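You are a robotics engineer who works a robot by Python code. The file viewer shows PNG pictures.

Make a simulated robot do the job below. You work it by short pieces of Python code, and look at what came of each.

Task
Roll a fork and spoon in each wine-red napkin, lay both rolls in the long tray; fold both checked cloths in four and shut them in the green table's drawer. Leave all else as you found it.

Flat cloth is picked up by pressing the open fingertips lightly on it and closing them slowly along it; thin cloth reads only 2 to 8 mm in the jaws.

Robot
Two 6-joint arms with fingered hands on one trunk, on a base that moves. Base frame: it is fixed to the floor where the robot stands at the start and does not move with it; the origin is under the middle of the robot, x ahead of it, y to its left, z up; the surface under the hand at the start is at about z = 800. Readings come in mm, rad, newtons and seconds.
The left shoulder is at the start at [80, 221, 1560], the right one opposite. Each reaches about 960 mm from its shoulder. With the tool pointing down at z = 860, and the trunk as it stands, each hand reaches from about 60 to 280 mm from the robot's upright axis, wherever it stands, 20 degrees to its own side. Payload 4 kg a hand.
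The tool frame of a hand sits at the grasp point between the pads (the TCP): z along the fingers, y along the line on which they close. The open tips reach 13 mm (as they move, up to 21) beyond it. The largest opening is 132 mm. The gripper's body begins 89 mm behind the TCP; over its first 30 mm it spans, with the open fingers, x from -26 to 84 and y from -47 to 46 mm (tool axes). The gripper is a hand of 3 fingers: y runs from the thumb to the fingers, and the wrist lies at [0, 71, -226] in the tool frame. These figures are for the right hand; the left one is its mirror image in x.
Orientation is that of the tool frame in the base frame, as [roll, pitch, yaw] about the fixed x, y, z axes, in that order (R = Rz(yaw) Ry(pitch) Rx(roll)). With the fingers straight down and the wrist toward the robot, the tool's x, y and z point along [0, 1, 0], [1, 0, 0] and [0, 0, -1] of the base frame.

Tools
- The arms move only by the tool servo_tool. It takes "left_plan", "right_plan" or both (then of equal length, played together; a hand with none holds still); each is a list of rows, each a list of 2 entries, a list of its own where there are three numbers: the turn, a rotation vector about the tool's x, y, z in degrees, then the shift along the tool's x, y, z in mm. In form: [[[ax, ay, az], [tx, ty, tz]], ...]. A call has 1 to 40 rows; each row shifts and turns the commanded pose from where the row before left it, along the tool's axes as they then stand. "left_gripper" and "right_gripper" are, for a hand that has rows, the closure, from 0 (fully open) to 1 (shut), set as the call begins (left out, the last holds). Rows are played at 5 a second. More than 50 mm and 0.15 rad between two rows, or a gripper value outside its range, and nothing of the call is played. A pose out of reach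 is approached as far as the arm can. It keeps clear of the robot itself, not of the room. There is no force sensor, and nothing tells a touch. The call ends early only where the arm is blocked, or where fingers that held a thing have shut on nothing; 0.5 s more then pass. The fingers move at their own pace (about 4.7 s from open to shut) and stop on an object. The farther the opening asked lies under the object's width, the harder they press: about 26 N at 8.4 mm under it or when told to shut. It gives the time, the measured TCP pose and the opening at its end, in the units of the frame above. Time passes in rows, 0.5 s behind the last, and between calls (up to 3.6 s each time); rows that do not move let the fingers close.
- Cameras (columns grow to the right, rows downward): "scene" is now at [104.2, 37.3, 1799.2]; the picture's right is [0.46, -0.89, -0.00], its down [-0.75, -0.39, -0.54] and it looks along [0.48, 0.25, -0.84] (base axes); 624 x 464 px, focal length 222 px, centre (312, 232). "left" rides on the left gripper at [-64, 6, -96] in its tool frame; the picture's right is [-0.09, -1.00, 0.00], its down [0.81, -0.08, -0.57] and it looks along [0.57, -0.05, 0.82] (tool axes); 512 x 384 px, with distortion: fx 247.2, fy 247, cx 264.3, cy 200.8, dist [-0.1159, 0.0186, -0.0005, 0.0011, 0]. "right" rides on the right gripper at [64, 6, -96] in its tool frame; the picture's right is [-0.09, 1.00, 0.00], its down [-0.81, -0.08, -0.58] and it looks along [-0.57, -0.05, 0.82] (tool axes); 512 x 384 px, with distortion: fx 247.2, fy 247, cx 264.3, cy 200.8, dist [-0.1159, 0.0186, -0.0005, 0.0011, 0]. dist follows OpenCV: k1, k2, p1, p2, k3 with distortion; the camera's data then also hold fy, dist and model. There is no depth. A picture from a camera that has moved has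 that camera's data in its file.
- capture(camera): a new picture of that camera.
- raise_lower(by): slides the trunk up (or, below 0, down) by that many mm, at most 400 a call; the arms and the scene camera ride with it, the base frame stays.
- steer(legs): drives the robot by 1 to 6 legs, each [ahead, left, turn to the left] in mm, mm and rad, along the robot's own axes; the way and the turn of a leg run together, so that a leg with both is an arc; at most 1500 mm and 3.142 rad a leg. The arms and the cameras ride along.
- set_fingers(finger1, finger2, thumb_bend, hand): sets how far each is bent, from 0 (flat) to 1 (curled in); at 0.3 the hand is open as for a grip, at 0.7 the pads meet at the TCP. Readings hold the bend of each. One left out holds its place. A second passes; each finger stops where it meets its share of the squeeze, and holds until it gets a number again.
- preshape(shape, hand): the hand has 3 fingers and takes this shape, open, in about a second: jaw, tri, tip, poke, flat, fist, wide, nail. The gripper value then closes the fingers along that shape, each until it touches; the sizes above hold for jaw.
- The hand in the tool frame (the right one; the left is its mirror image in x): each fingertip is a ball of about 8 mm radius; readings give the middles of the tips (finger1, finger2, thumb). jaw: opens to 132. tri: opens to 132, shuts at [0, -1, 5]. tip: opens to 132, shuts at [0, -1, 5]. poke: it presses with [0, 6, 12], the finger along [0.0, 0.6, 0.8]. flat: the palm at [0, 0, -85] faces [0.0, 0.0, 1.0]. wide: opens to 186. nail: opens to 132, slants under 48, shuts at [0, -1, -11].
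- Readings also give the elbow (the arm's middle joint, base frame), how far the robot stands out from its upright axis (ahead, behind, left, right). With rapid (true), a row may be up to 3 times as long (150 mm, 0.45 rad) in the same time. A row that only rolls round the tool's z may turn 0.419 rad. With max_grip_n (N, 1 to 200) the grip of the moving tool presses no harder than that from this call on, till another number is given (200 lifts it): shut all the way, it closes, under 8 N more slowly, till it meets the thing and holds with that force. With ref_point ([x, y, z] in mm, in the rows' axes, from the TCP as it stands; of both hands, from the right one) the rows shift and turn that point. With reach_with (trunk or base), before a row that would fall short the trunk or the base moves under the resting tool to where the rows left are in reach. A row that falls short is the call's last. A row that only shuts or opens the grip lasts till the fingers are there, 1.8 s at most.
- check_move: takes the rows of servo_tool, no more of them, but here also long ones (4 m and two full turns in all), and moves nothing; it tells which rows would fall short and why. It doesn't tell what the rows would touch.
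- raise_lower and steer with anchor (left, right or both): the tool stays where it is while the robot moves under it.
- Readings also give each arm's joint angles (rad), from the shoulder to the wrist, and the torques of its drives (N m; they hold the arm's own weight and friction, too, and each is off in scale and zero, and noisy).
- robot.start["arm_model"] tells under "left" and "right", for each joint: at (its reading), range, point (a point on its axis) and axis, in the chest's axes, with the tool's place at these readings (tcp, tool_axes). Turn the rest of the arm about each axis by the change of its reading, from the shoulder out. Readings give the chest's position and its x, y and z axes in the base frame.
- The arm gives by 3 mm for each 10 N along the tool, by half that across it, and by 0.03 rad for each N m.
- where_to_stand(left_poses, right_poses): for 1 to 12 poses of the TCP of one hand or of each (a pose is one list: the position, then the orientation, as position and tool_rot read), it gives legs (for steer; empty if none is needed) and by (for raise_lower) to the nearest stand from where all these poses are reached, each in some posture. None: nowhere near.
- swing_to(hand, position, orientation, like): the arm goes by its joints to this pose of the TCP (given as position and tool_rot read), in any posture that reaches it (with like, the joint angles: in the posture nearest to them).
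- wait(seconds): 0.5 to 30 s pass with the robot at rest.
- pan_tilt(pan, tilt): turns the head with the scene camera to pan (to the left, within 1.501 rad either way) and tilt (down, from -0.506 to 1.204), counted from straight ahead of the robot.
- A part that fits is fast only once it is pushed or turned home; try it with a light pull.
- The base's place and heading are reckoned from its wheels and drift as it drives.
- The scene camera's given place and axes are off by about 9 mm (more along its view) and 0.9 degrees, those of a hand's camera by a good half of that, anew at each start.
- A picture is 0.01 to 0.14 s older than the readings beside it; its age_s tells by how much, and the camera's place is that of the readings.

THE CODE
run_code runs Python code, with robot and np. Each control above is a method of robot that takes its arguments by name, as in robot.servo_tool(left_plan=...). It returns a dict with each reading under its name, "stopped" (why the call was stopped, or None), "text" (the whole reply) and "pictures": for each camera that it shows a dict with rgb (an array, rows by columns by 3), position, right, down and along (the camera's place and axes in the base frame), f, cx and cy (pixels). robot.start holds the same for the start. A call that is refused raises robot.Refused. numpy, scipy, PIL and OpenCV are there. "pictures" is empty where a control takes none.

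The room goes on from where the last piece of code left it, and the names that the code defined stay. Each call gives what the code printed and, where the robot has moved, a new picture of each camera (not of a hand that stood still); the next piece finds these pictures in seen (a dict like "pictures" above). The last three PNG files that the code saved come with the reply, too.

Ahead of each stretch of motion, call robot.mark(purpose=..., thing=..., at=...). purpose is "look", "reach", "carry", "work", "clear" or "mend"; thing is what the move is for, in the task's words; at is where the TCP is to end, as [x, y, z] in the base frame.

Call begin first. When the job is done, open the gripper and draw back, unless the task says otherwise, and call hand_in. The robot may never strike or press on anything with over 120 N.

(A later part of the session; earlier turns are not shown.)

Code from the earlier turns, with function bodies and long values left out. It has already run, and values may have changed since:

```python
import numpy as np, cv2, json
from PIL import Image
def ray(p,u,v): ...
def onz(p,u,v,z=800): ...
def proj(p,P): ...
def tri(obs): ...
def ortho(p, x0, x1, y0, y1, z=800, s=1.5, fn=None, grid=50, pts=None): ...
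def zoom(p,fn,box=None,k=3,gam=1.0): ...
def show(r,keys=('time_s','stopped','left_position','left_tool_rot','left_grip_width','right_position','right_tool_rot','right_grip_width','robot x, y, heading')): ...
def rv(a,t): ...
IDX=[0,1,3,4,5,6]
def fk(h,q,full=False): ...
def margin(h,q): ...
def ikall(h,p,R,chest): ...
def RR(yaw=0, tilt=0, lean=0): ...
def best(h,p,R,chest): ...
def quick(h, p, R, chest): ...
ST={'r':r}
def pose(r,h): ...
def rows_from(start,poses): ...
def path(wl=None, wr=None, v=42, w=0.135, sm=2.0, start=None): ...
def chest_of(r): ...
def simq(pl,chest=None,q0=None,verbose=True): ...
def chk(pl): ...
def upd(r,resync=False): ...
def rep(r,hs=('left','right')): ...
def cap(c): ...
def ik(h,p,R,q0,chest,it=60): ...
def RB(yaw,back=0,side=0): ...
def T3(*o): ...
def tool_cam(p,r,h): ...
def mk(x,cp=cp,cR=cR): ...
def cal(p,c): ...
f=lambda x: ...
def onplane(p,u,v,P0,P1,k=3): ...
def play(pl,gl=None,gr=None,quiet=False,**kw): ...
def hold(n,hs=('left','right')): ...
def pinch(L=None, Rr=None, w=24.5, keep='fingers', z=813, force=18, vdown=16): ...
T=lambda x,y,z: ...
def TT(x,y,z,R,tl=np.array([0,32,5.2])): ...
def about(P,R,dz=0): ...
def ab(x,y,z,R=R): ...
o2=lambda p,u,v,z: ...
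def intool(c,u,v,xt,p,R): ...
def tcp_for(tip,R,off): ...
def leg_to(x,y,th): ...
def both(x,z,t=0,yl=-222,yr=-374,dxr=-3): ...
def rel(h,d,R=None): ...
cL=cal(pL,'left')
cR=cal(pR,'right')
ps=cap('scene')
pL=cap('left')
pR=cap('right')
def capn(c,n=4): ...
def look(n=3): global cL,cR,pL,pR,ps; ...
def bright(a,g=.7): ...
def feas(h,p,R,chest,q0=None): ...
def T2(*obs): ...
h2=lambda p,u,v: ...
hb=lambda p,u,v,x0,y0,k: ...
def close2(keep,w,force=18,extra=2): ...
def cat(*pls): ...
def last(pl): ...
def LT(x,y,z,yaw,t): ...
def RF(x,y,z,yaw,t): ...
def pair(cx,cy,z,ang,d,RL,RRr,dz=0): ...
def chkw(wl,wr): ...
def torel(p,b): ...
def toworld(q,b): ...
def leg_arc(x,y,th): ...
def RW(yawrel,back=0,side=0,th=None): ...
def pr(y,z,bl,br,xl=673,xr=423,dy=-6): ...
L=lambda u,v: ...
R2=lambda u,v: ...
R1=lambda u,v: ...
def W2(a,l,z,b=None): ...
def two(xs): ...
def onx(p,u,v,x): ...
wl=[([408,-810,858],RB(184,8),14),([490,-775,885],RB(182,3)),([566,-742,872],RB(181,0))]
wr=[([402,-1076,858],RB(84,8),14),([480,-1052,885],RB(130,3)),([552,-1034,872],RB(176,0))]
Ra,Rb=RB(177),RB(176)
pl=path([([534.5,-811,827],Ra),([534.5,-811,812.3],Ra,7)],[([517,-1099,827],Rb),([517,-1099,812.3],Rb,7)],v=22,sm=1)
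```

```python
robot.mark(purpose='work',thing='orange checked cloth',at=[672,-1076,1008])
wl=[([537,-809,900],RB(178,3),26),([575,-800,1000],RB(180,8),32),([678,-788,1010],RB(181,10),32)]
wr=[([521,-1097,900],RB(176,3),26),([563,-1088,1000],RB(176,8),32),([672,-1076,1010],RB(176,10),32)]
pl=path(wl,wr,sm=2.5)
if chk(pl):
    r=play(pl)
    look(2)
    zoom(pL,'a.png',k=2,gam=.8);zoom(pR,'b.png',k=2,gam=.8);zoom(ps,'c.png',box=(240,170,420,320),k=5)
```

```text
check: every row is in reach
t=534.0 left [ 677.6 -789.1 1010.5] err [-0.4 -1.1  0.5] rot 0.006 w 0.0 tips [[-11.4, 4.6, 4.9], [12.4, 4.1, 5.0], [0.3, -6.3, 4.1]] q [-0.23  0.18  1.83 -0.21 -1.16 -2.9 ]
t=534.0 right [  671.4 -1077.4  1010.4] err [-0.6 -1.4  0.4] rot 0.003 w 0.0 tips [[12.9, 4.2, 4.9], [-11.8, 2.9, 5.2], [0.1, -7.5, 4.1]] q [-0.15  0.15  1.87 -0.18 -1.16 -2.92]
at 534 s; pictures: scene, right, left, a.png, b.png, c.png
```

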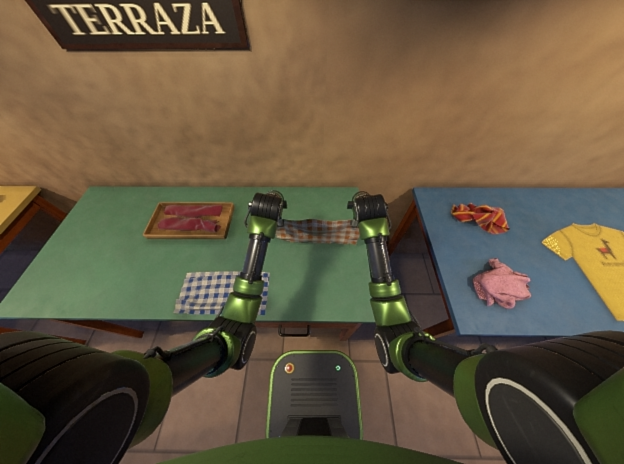

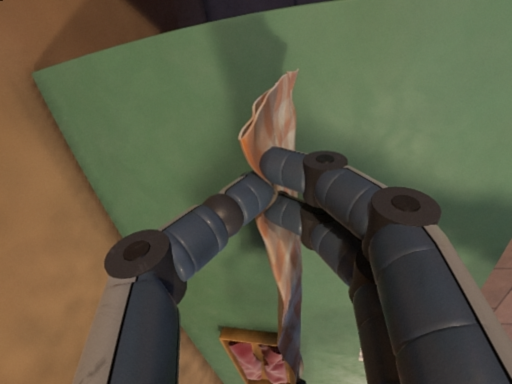

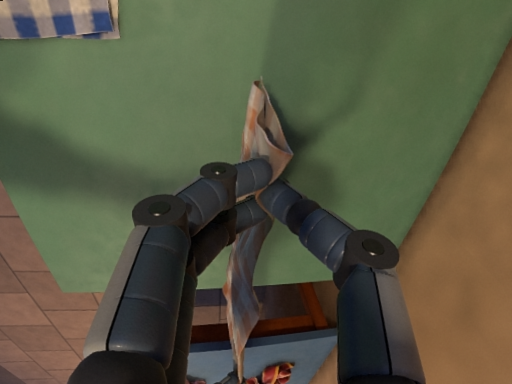

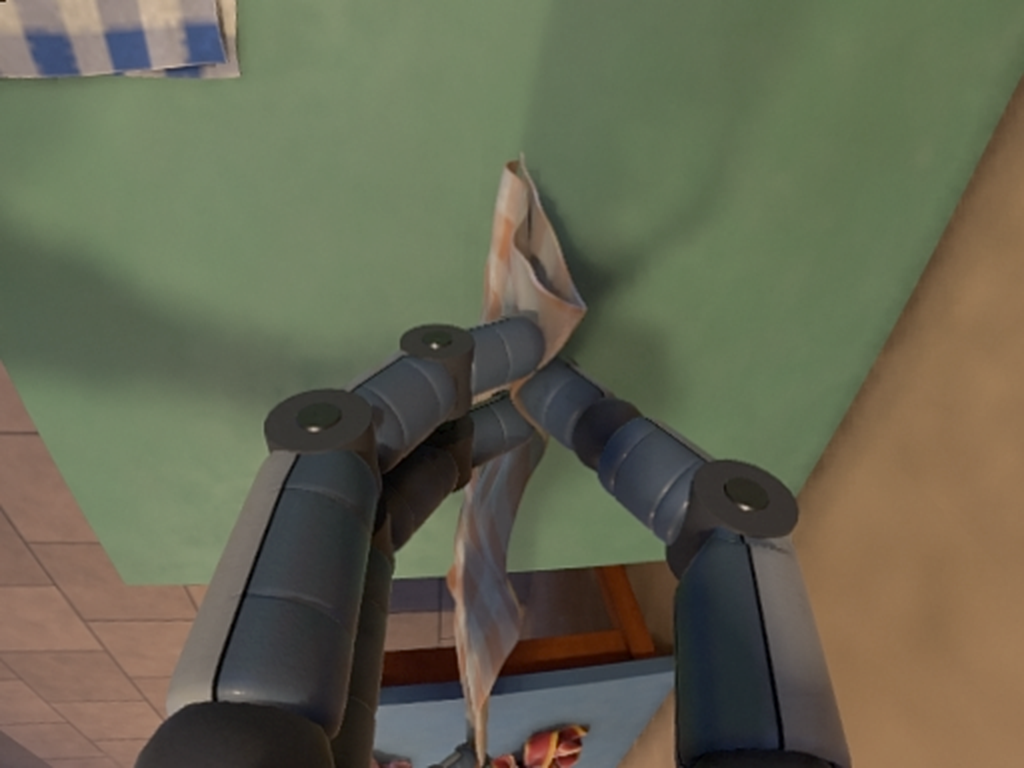

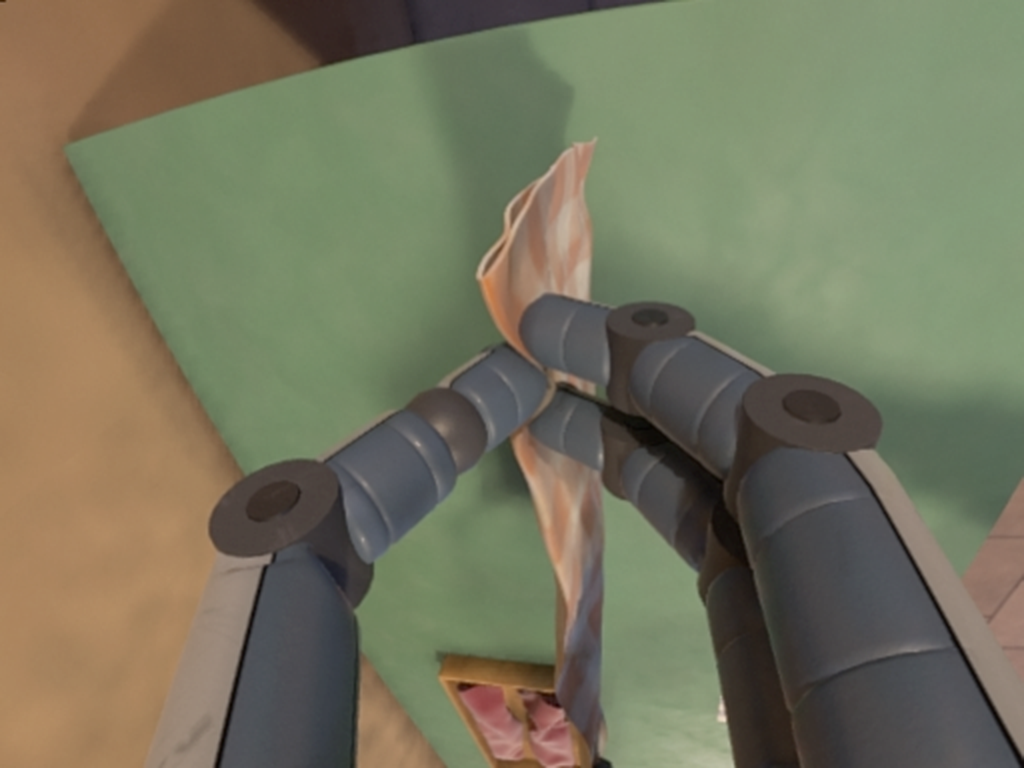

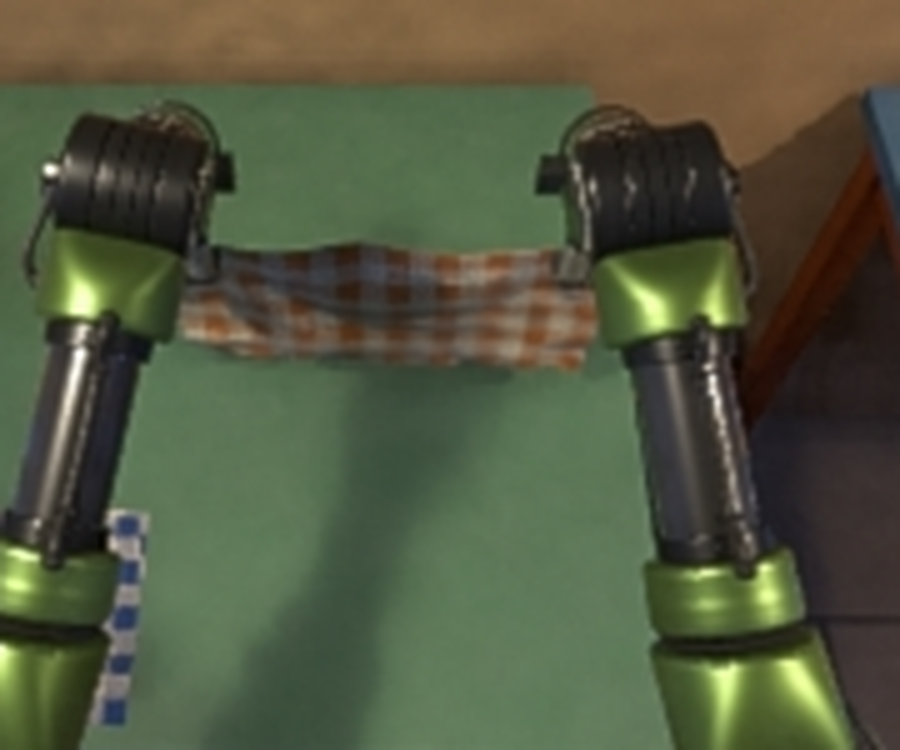

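```python
look(6)
zoom(pL,'a.png',box=(220,60,320,180),k=8,gam=.8);zoom(pR,'b.png',box=(225,55,325,175),k=8,gam=.8);zoom(ps,'c.png',box=(265,205,375,255),k=9)
for u,v in ((513,163),(521,155)): print([o2(cL,u,v,z).round() for z in (835,860)])
```

```text
[array([ 697., -761.,  835.]), array([ 693., -757.,  860.])]
[array([ 701., -757.,  835.]), array([ 697., -753.,  860.])]
at 534 s; pictures: a.png, b.png, c.png
```

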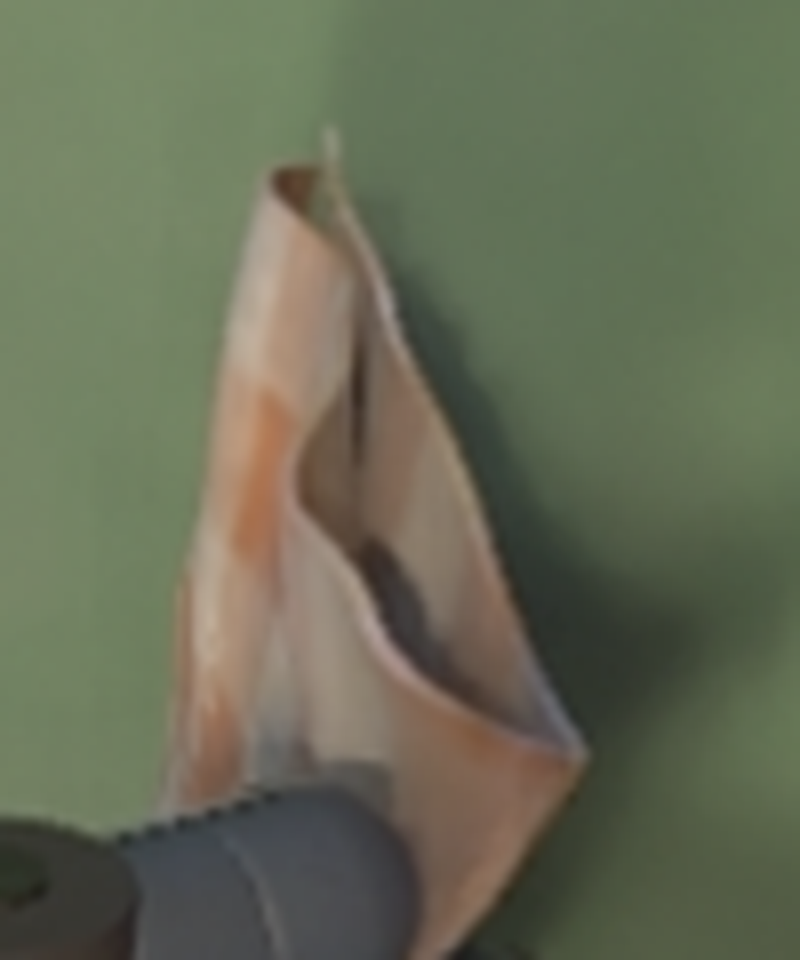

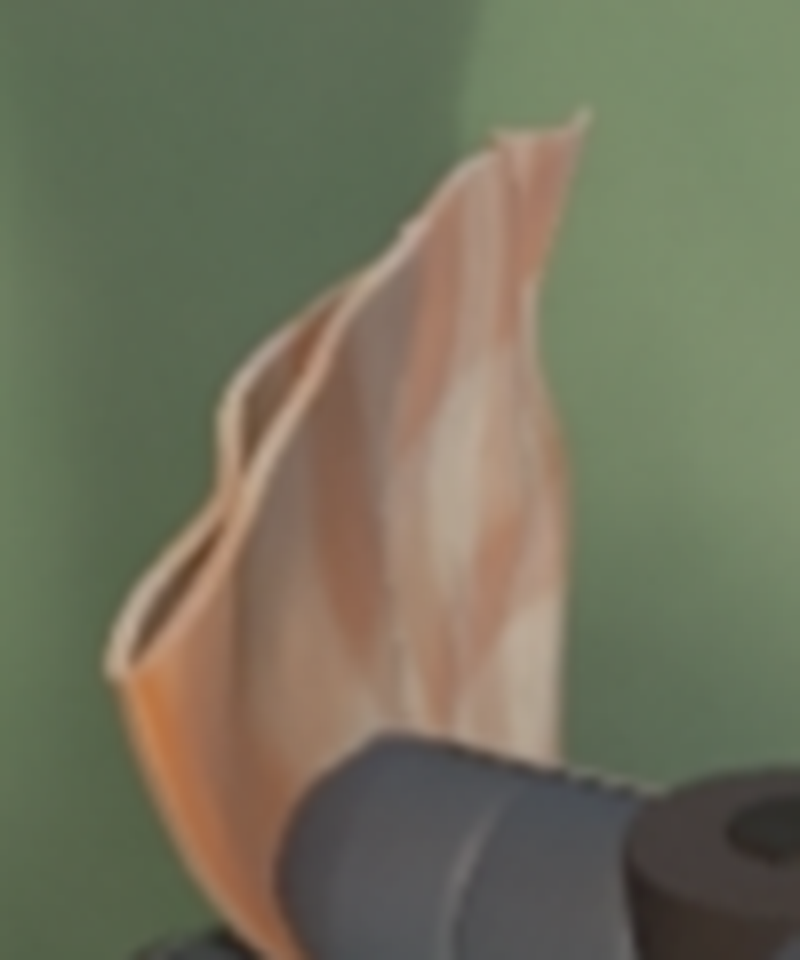

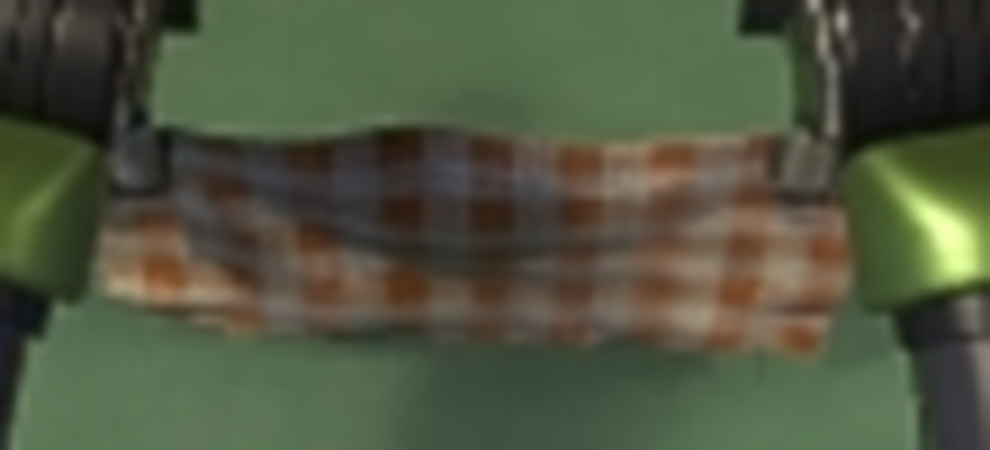

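```python
robot.mark(purpose='work',thing='orange checked cloth',at=[397,-1078,822])
RL,RRt=RB(181,10),RB(176,10)
def two(xs):
    wl=[(np.array([x+3,-785,z]),RL)+tuple(v) for x,z,*v in xs]
    wr=[(np.array([x-3,-1078,z]),RRt)+tuple(v) for x,z,*v in xs]
    return wl,wr
pl=path(*two([(655,998,24),(545,950,24),(416,842,24),(400,822,14)]),sm=1.5)
if chk(pl):
    r=play(pl)
    look(3)
    ortho(ps,330,700,-1200,-700,z=803,s=1.9,fn='c.png')
    zoom(pL,'a.png',k=2,gam=.8);zoom(pR,'b.png',k=2,gam=.8)
```

```text
check: every row is in reach
t=538.6 left [ 401.2 -786.2  823.2] err [-1.8 -1.2  1.2] rot 0.006 w 0.0 tips [[-11.4, 4.6, 4.9], [12.4, 4.1, 5.0], [0.3, -6.3, 4.1]] q [-0.57 -0.53  1.93 -0.68 -0.74 -2.2 ]
t=538.6 right [  396.6 -1079.1   822.6] err [-0.4 -1.1  0.6] rot 0.004 w 0.0 tips [[12.9, 4.2, 4.9], [-11.8, 2.9, 5.2], [0.1, -7.5, 4.1]] q [-0.42 -0.58  1.95 -0.63 -0.65 -2.28]
at 539 s; pictures: scene, right, left, c.png, a.png, b.png
```

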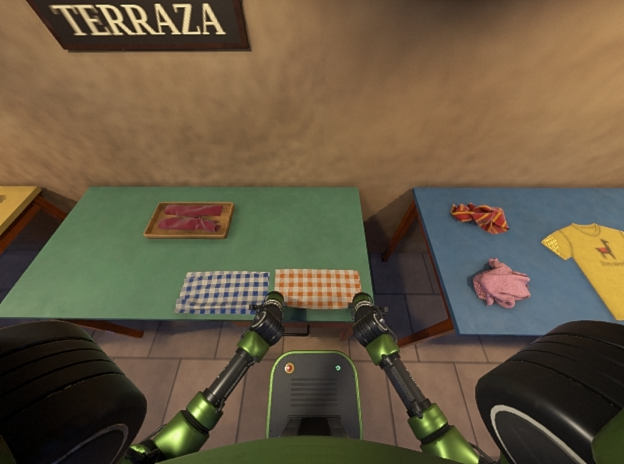

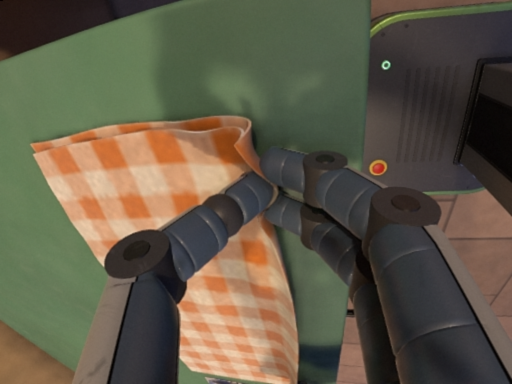

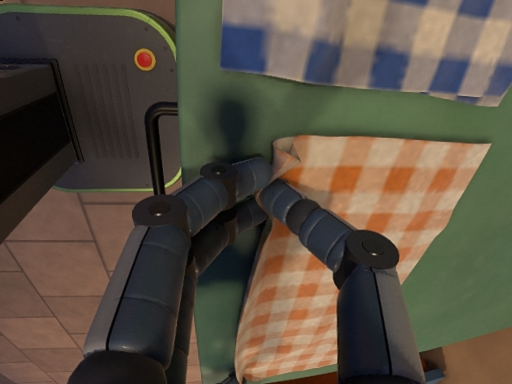

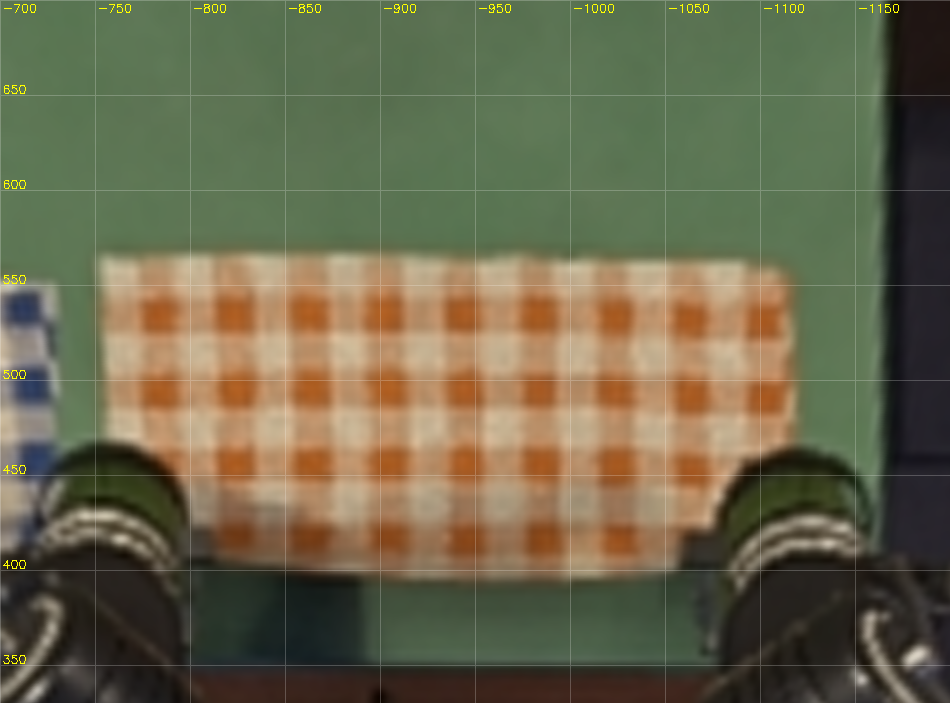

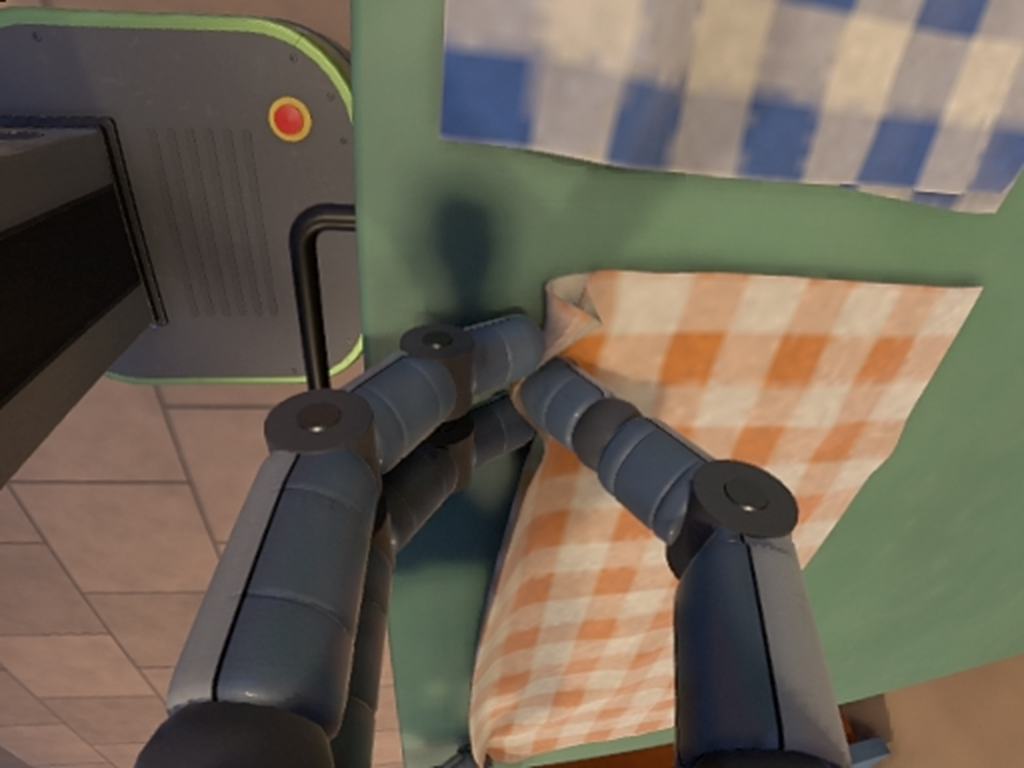

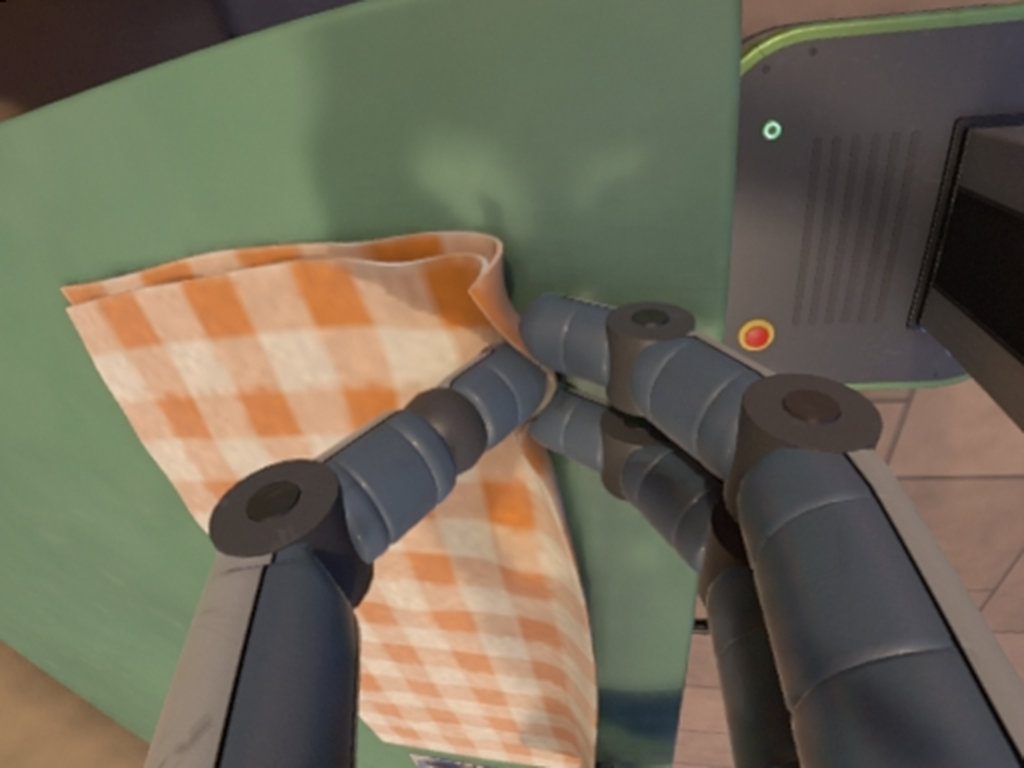

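```python
cL0=cL
zoom(cL0,'a.png',box=(120,80,220,220),k=6,gam=.8)
robot.mark(purpose='clear',thing='orange checked cloth',at=[350,-1070,900])
r=play(hold(5),gl=0.73,gr=0.73,quiet=True)
wl=[([401,-785,850],RL,14),([360,-770,905],RB(200,5))]
wr=[([395,-1078,850],RRt,14),([355,-1065,905],RB(165,5))]
pl=path(wl,wr,v=36,sm=1.5)
if chk(pl): r=play(pl)
look(3)
zoom(pL,'b.png',k=2,gam=.8);zoom(pR,'c.png',k=2,gam=.8)
print(r['text'])
```

```text
check: every row is in reach
t=542.7 left [ 358.6 -771.7  905.8] err [-1.4 -1.7  0.8] rot 0.002 w 36.1 tips [[-11.8, 25.8, 5.6], [12.3, 25.6, 4.5], [-0.3, -26.8, 4.3]] q [-0.68 -0.61  2.24 -0.68 -1.22 -2.01]
t=542.7 right [  353.9 -1065.9   905. ] err [-1.1 -0.9  0. ] rot 0.004 w 35.9 tips [[12.2, 26.1, 5.1], [-11.6, 26.1, 4.7], [-0.1, -26.9, 3.7]] q [-0.64 -0.65  2.25 -0.64 -1.13 -2.09]
time_s: 542.7
left_position: [358.6, -771.7, 905.8]
left_tool_rot: [-3.058, -0.03, -1.224]
left_grip_width: 36.1
left_shape: jaw
left_bend: [0.59, 0.59, 0.59]
left_fingertips: [[-11.8, 25.8, 5.6], [12.3, 25.6, 4.5], [-0.3, -26.8, 4.3]]
left_joint angles: [-0.675, -0.606, 0.0, 2.236, -0.677, -1.22, -2.007]
left_joint torques: [-0.35, -1.9, 0.4, 7.1, -0.33, 0.3, -0.02]
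left_elbow: [3.0, -582.0, 1142.0]
right_position: [353.9, -1065.9, 905.0]
right_tool_rot: [-3.058, 0.026, -1.832]
right_grip_width: 35.9
right_shape: jaw
right_bend: [0.59, 0.59, 0.59]
right_fingertips: [[12.2, 26.1, 5.1], [-11.6, 26.1, 4.7], [-0.1, -26.9, 3.7]]
right_joint angles: [-0.641, -0.646, 0.0, 2.251, -0.644, -1.133, -2.089]
right_joint torques: [-0.83, -2.55, 0.16, 6.82, -0.31, 0.41, -0.24]
right_elbow: [-8.0, -1254.0, 1150.0]
left joints allow a turn about the tool's z of: [0.524, -1.047]
right joints allow a turn about the tool's z of: [1.222, -0.524]
trunk travel left (down, up): [-725.0, 115.0]
robot x, y, heading: [66.8, -917.1, 0.001]
stands out: [360.0, 290.0, 410.0, 410.0]
chest position: [67.1, -916.6, 1471.9]
chest axes: [[1.0, 0.0039, -0.0002], [-0.0039, 1.0, 0.0], [0.0002, 0.0, 1.0]]
head pan, tilt: [0.0, 1.0]
at 543 s; pictures: scene, right, left, a.png, b.png, c.png
```

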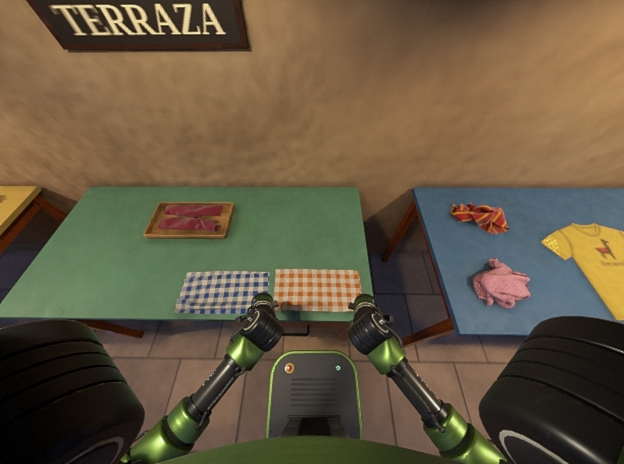

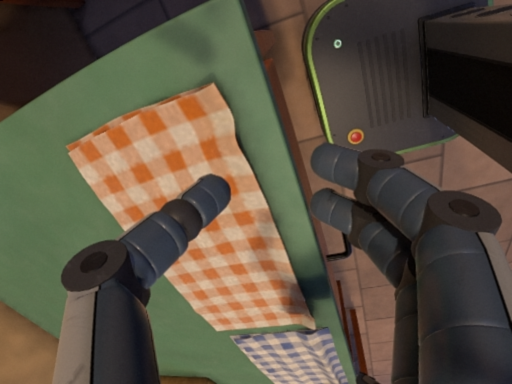

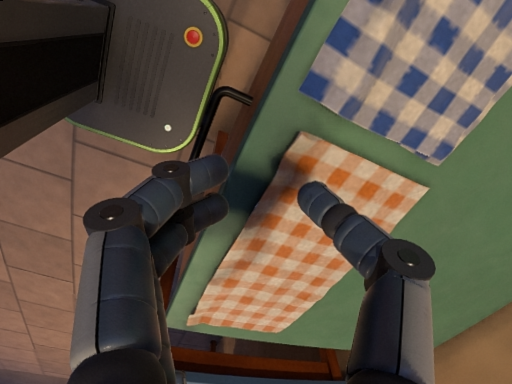

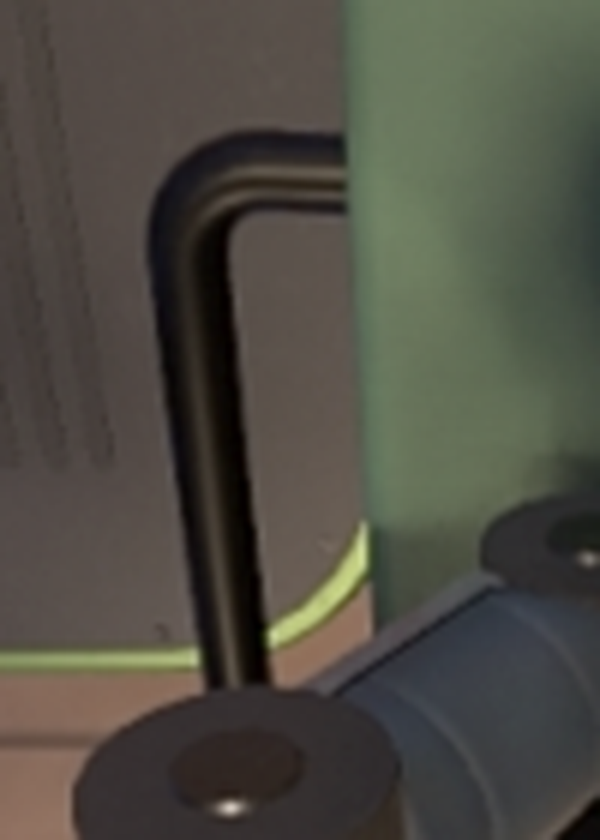

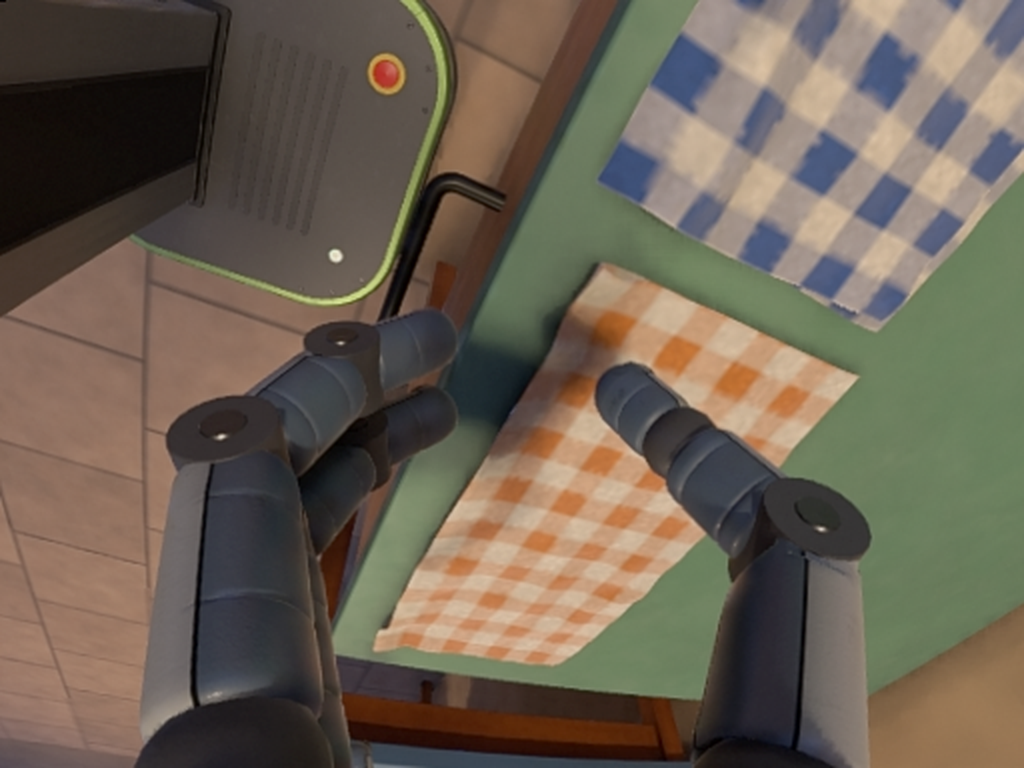

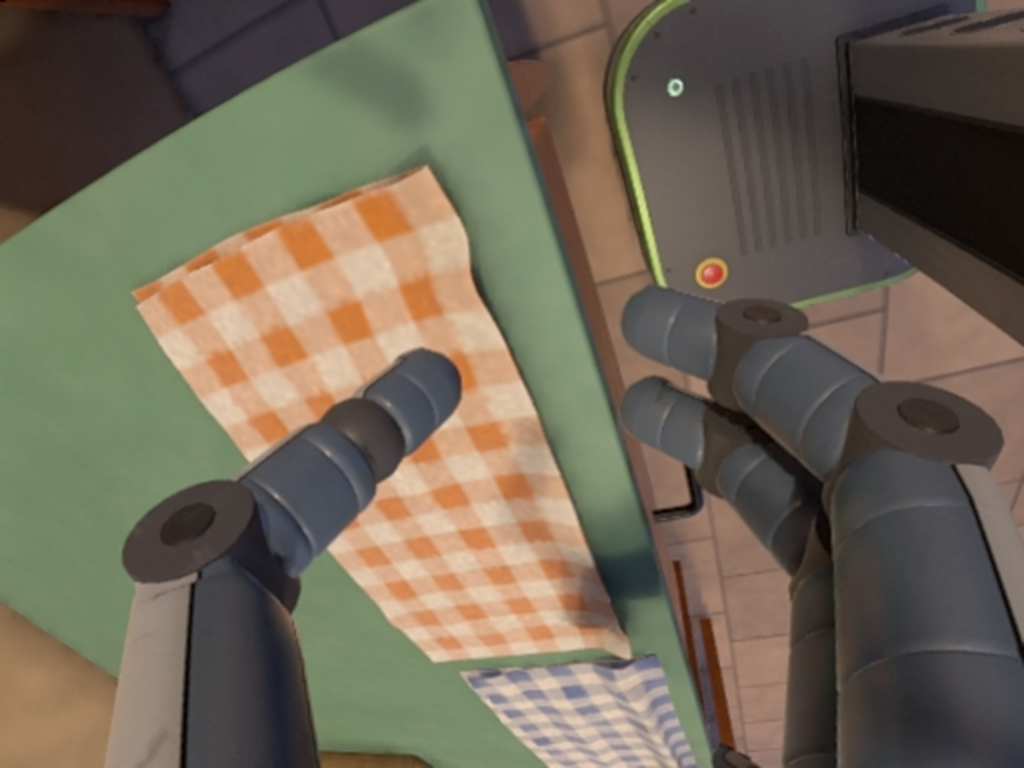

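```python
zoom(pL,'a.png',box=(180,70,280,170),k=8,gam=.7);zoom(pR,'b.png',box=(300,215,380,285),k=10,gam=.7)
print('handle corner',T2(h2(cL,441,184),h2(cR,695,509),hb(cL0,205,190,120,80,6)))
print('handle foot',T2(h2(cL,503,203),h2(cR,654,516)))
zoom(ps,'c.png',box=(190,300,400,360),k=5,gam=.7)
```

```text
handle corner (array([ 327. , -778.5,  707.5]), [3.0, 2.2, 1.3])
handle foot (array([ 363.2, -776.3,  705.3]), [1.7, 1.7])
at 543 s; pictures: a.png, b.png, c.png
```

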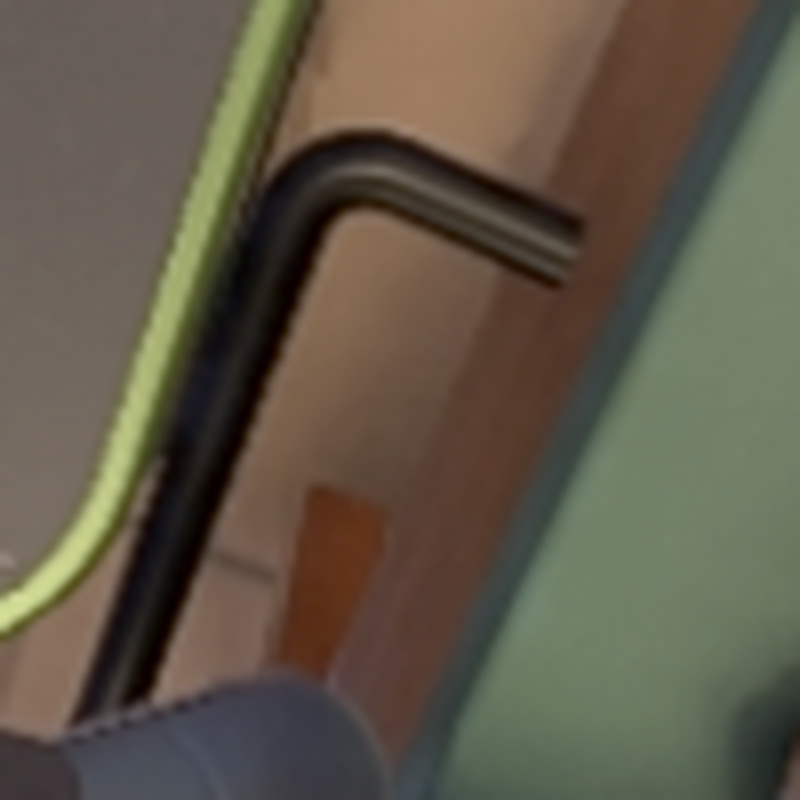

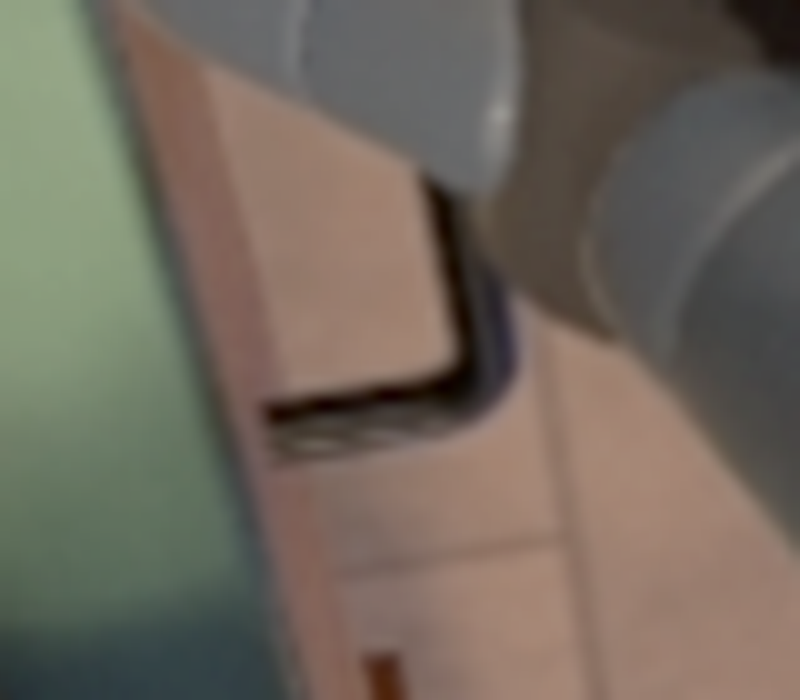

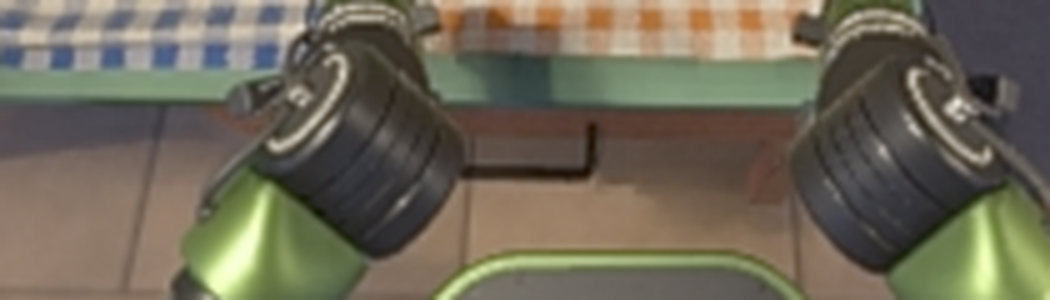

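```python
print(IDX)
M=robot.start['arm_model']
for h in M:
    print(h,{k:v for k,v in M[h].items()} if isinstance(M[h],dict) else M[h])
print('front left bottom',onx(ps,231,322,368).round(),'handle right foot',onx(ps,308.3,325,361).round(),'bar',onz(ps,300,334.2,706).round())
print('front right (R cam)',onx(cR,(543-.5)/2,(119-.5)/2,358).round(),onx(cR,(529-.5)/2,(124-.5)/2,358).round())
print('front bottom edge (L cam)',onx(cL,180+620/8,70+2/8,365).round(),onx(cL,180+470/8,70+330/8,363).round())
print('table edge L',o2(cL,630,5,801),o2(cL,352,610,801),'R',o2(cR,480,0,801),o2(cR,680,700,801))
# knuckles in the tool frame (right hand, opening 36)
p,R=pose(ST['r'],'right')
for nm,u,v,xx in (('thumb j3',355,432,8),('thumb j2',185,525,10),('f1 j3',760,315,22),('f1 j2',927,415,23)):
    o,d=ray(cR,(u-.5)/2,(v-.5)/2);o=R.T@(o-p);d=R.T@d;print(nm,(o+d*(xx-o[0])/d[0]).round())
```

```text
[0, 1, 3, 4, 5, 6]
left {'at': [0.28763, 0.72501, 0.0, 0.42272, -0.18762, -1.81846, -0.27053], 'range': [[-1.8675, 1.8675], [-1.15192, 2.16421], [0.0, 0.0], [0.03491, 2.56563], [-2.86234, 2.86234], [-2.00713, 2.00713], [-3.00197, 3.00197]], 'point': [[74.3, 219.1, 104.2], [74.7, 219.2, 0.6], [146.5, 240.5, -83.3], [341.2, 298.1, -253.9], [422.2, 322.0, -333.1], [625.9, 382.3, -427.9], [581.3, 382.3, -481.8]], 'axis': [[-0.0034, -0.001, 1.0], [0.2837, -0.9589, 0.0], [0.0, 0.0, 0.0], [0.2837, -0.9589, 0.0], [-0.8758, -0.2591, 0.4073], [0.2059, -0.9636, -0.1703], [0.6379, 0.0002, 0.7701]], 'slides': [False, False, False, False, False, False, False], 'tcp': [556.6, 382.3, -653.9], 'tool_axes': [[-0.0001, 1.0, -0.0002], [1.0, 0.0001, 0.0063], [0.0063, -0.0002, -1.0]]}
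right {'at': [-0.34715, 0.66759, 0.0, 0.7004, 0.24766, -2.02109, 0.38031], 'range': [[-1.8675, 1.8675], [-1.15192, 2.16421], [0.0, 0.0], [0.03491, 2.56563], [-2.86234, 2.86234], [-2.00713, 2.00713], [-3.00197, 3.00197]], 'point': [[74.3, -222.6, 103.8], [74.7, -222.5, 0.2], [140.4, -198.7, -87.9], [321.9, -133.1, -269.9], [415.7, -99.1, -328.8], [630.1, -21.6, -374.8], [585.4, -21.4, -428.7]], 'axis': [[0.0034, 0.001, -1.0], [0.3402, -0.9404, 0.0002], [0.0, 0.0, 0.0], [0.3402, -0.9404, 0.0002], [0.9218, 0.3334, -0.198], [0.2841, -0.9282, -0.2402], [-0.6388, 0.0035, -0.7694]], 'slides': [False, False, False, False, False, False, False], 'tcp': [560.5, -20.7, -600.8], 'tool_axes': [[0.0015, 1.0, 0.0033], [1.0, -0.0015, 0.0052], [0.0052, 0.0033, -1.0]]}
front left bottom [ 368. -558.  672.] handle right foot [ 361. -899.  650.] bar [ 315. -866.  706.]
front right (R cam) [  358. -1097.   666.] [  358. -1103.   738.]
front bottom edge (L cam) [ 365. -753.  605.] [ 363. -823.  602.]
table edge L [ 360.94 -673.02  801.  ] [  358.34 -1074.17   801.  ] R [  351.76 -1149.82   801.  ] [ 380.1  -615.96  801.  ]
thumb j3 [  8. -34. -22.]
thumb j2 [ 10. -55. -46.]
f1 j3 [ 22.  40. -15.]
f1 j2 [ 23.  50. -47.]
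at 543 s; pictures: none, as the robot has not moved
```

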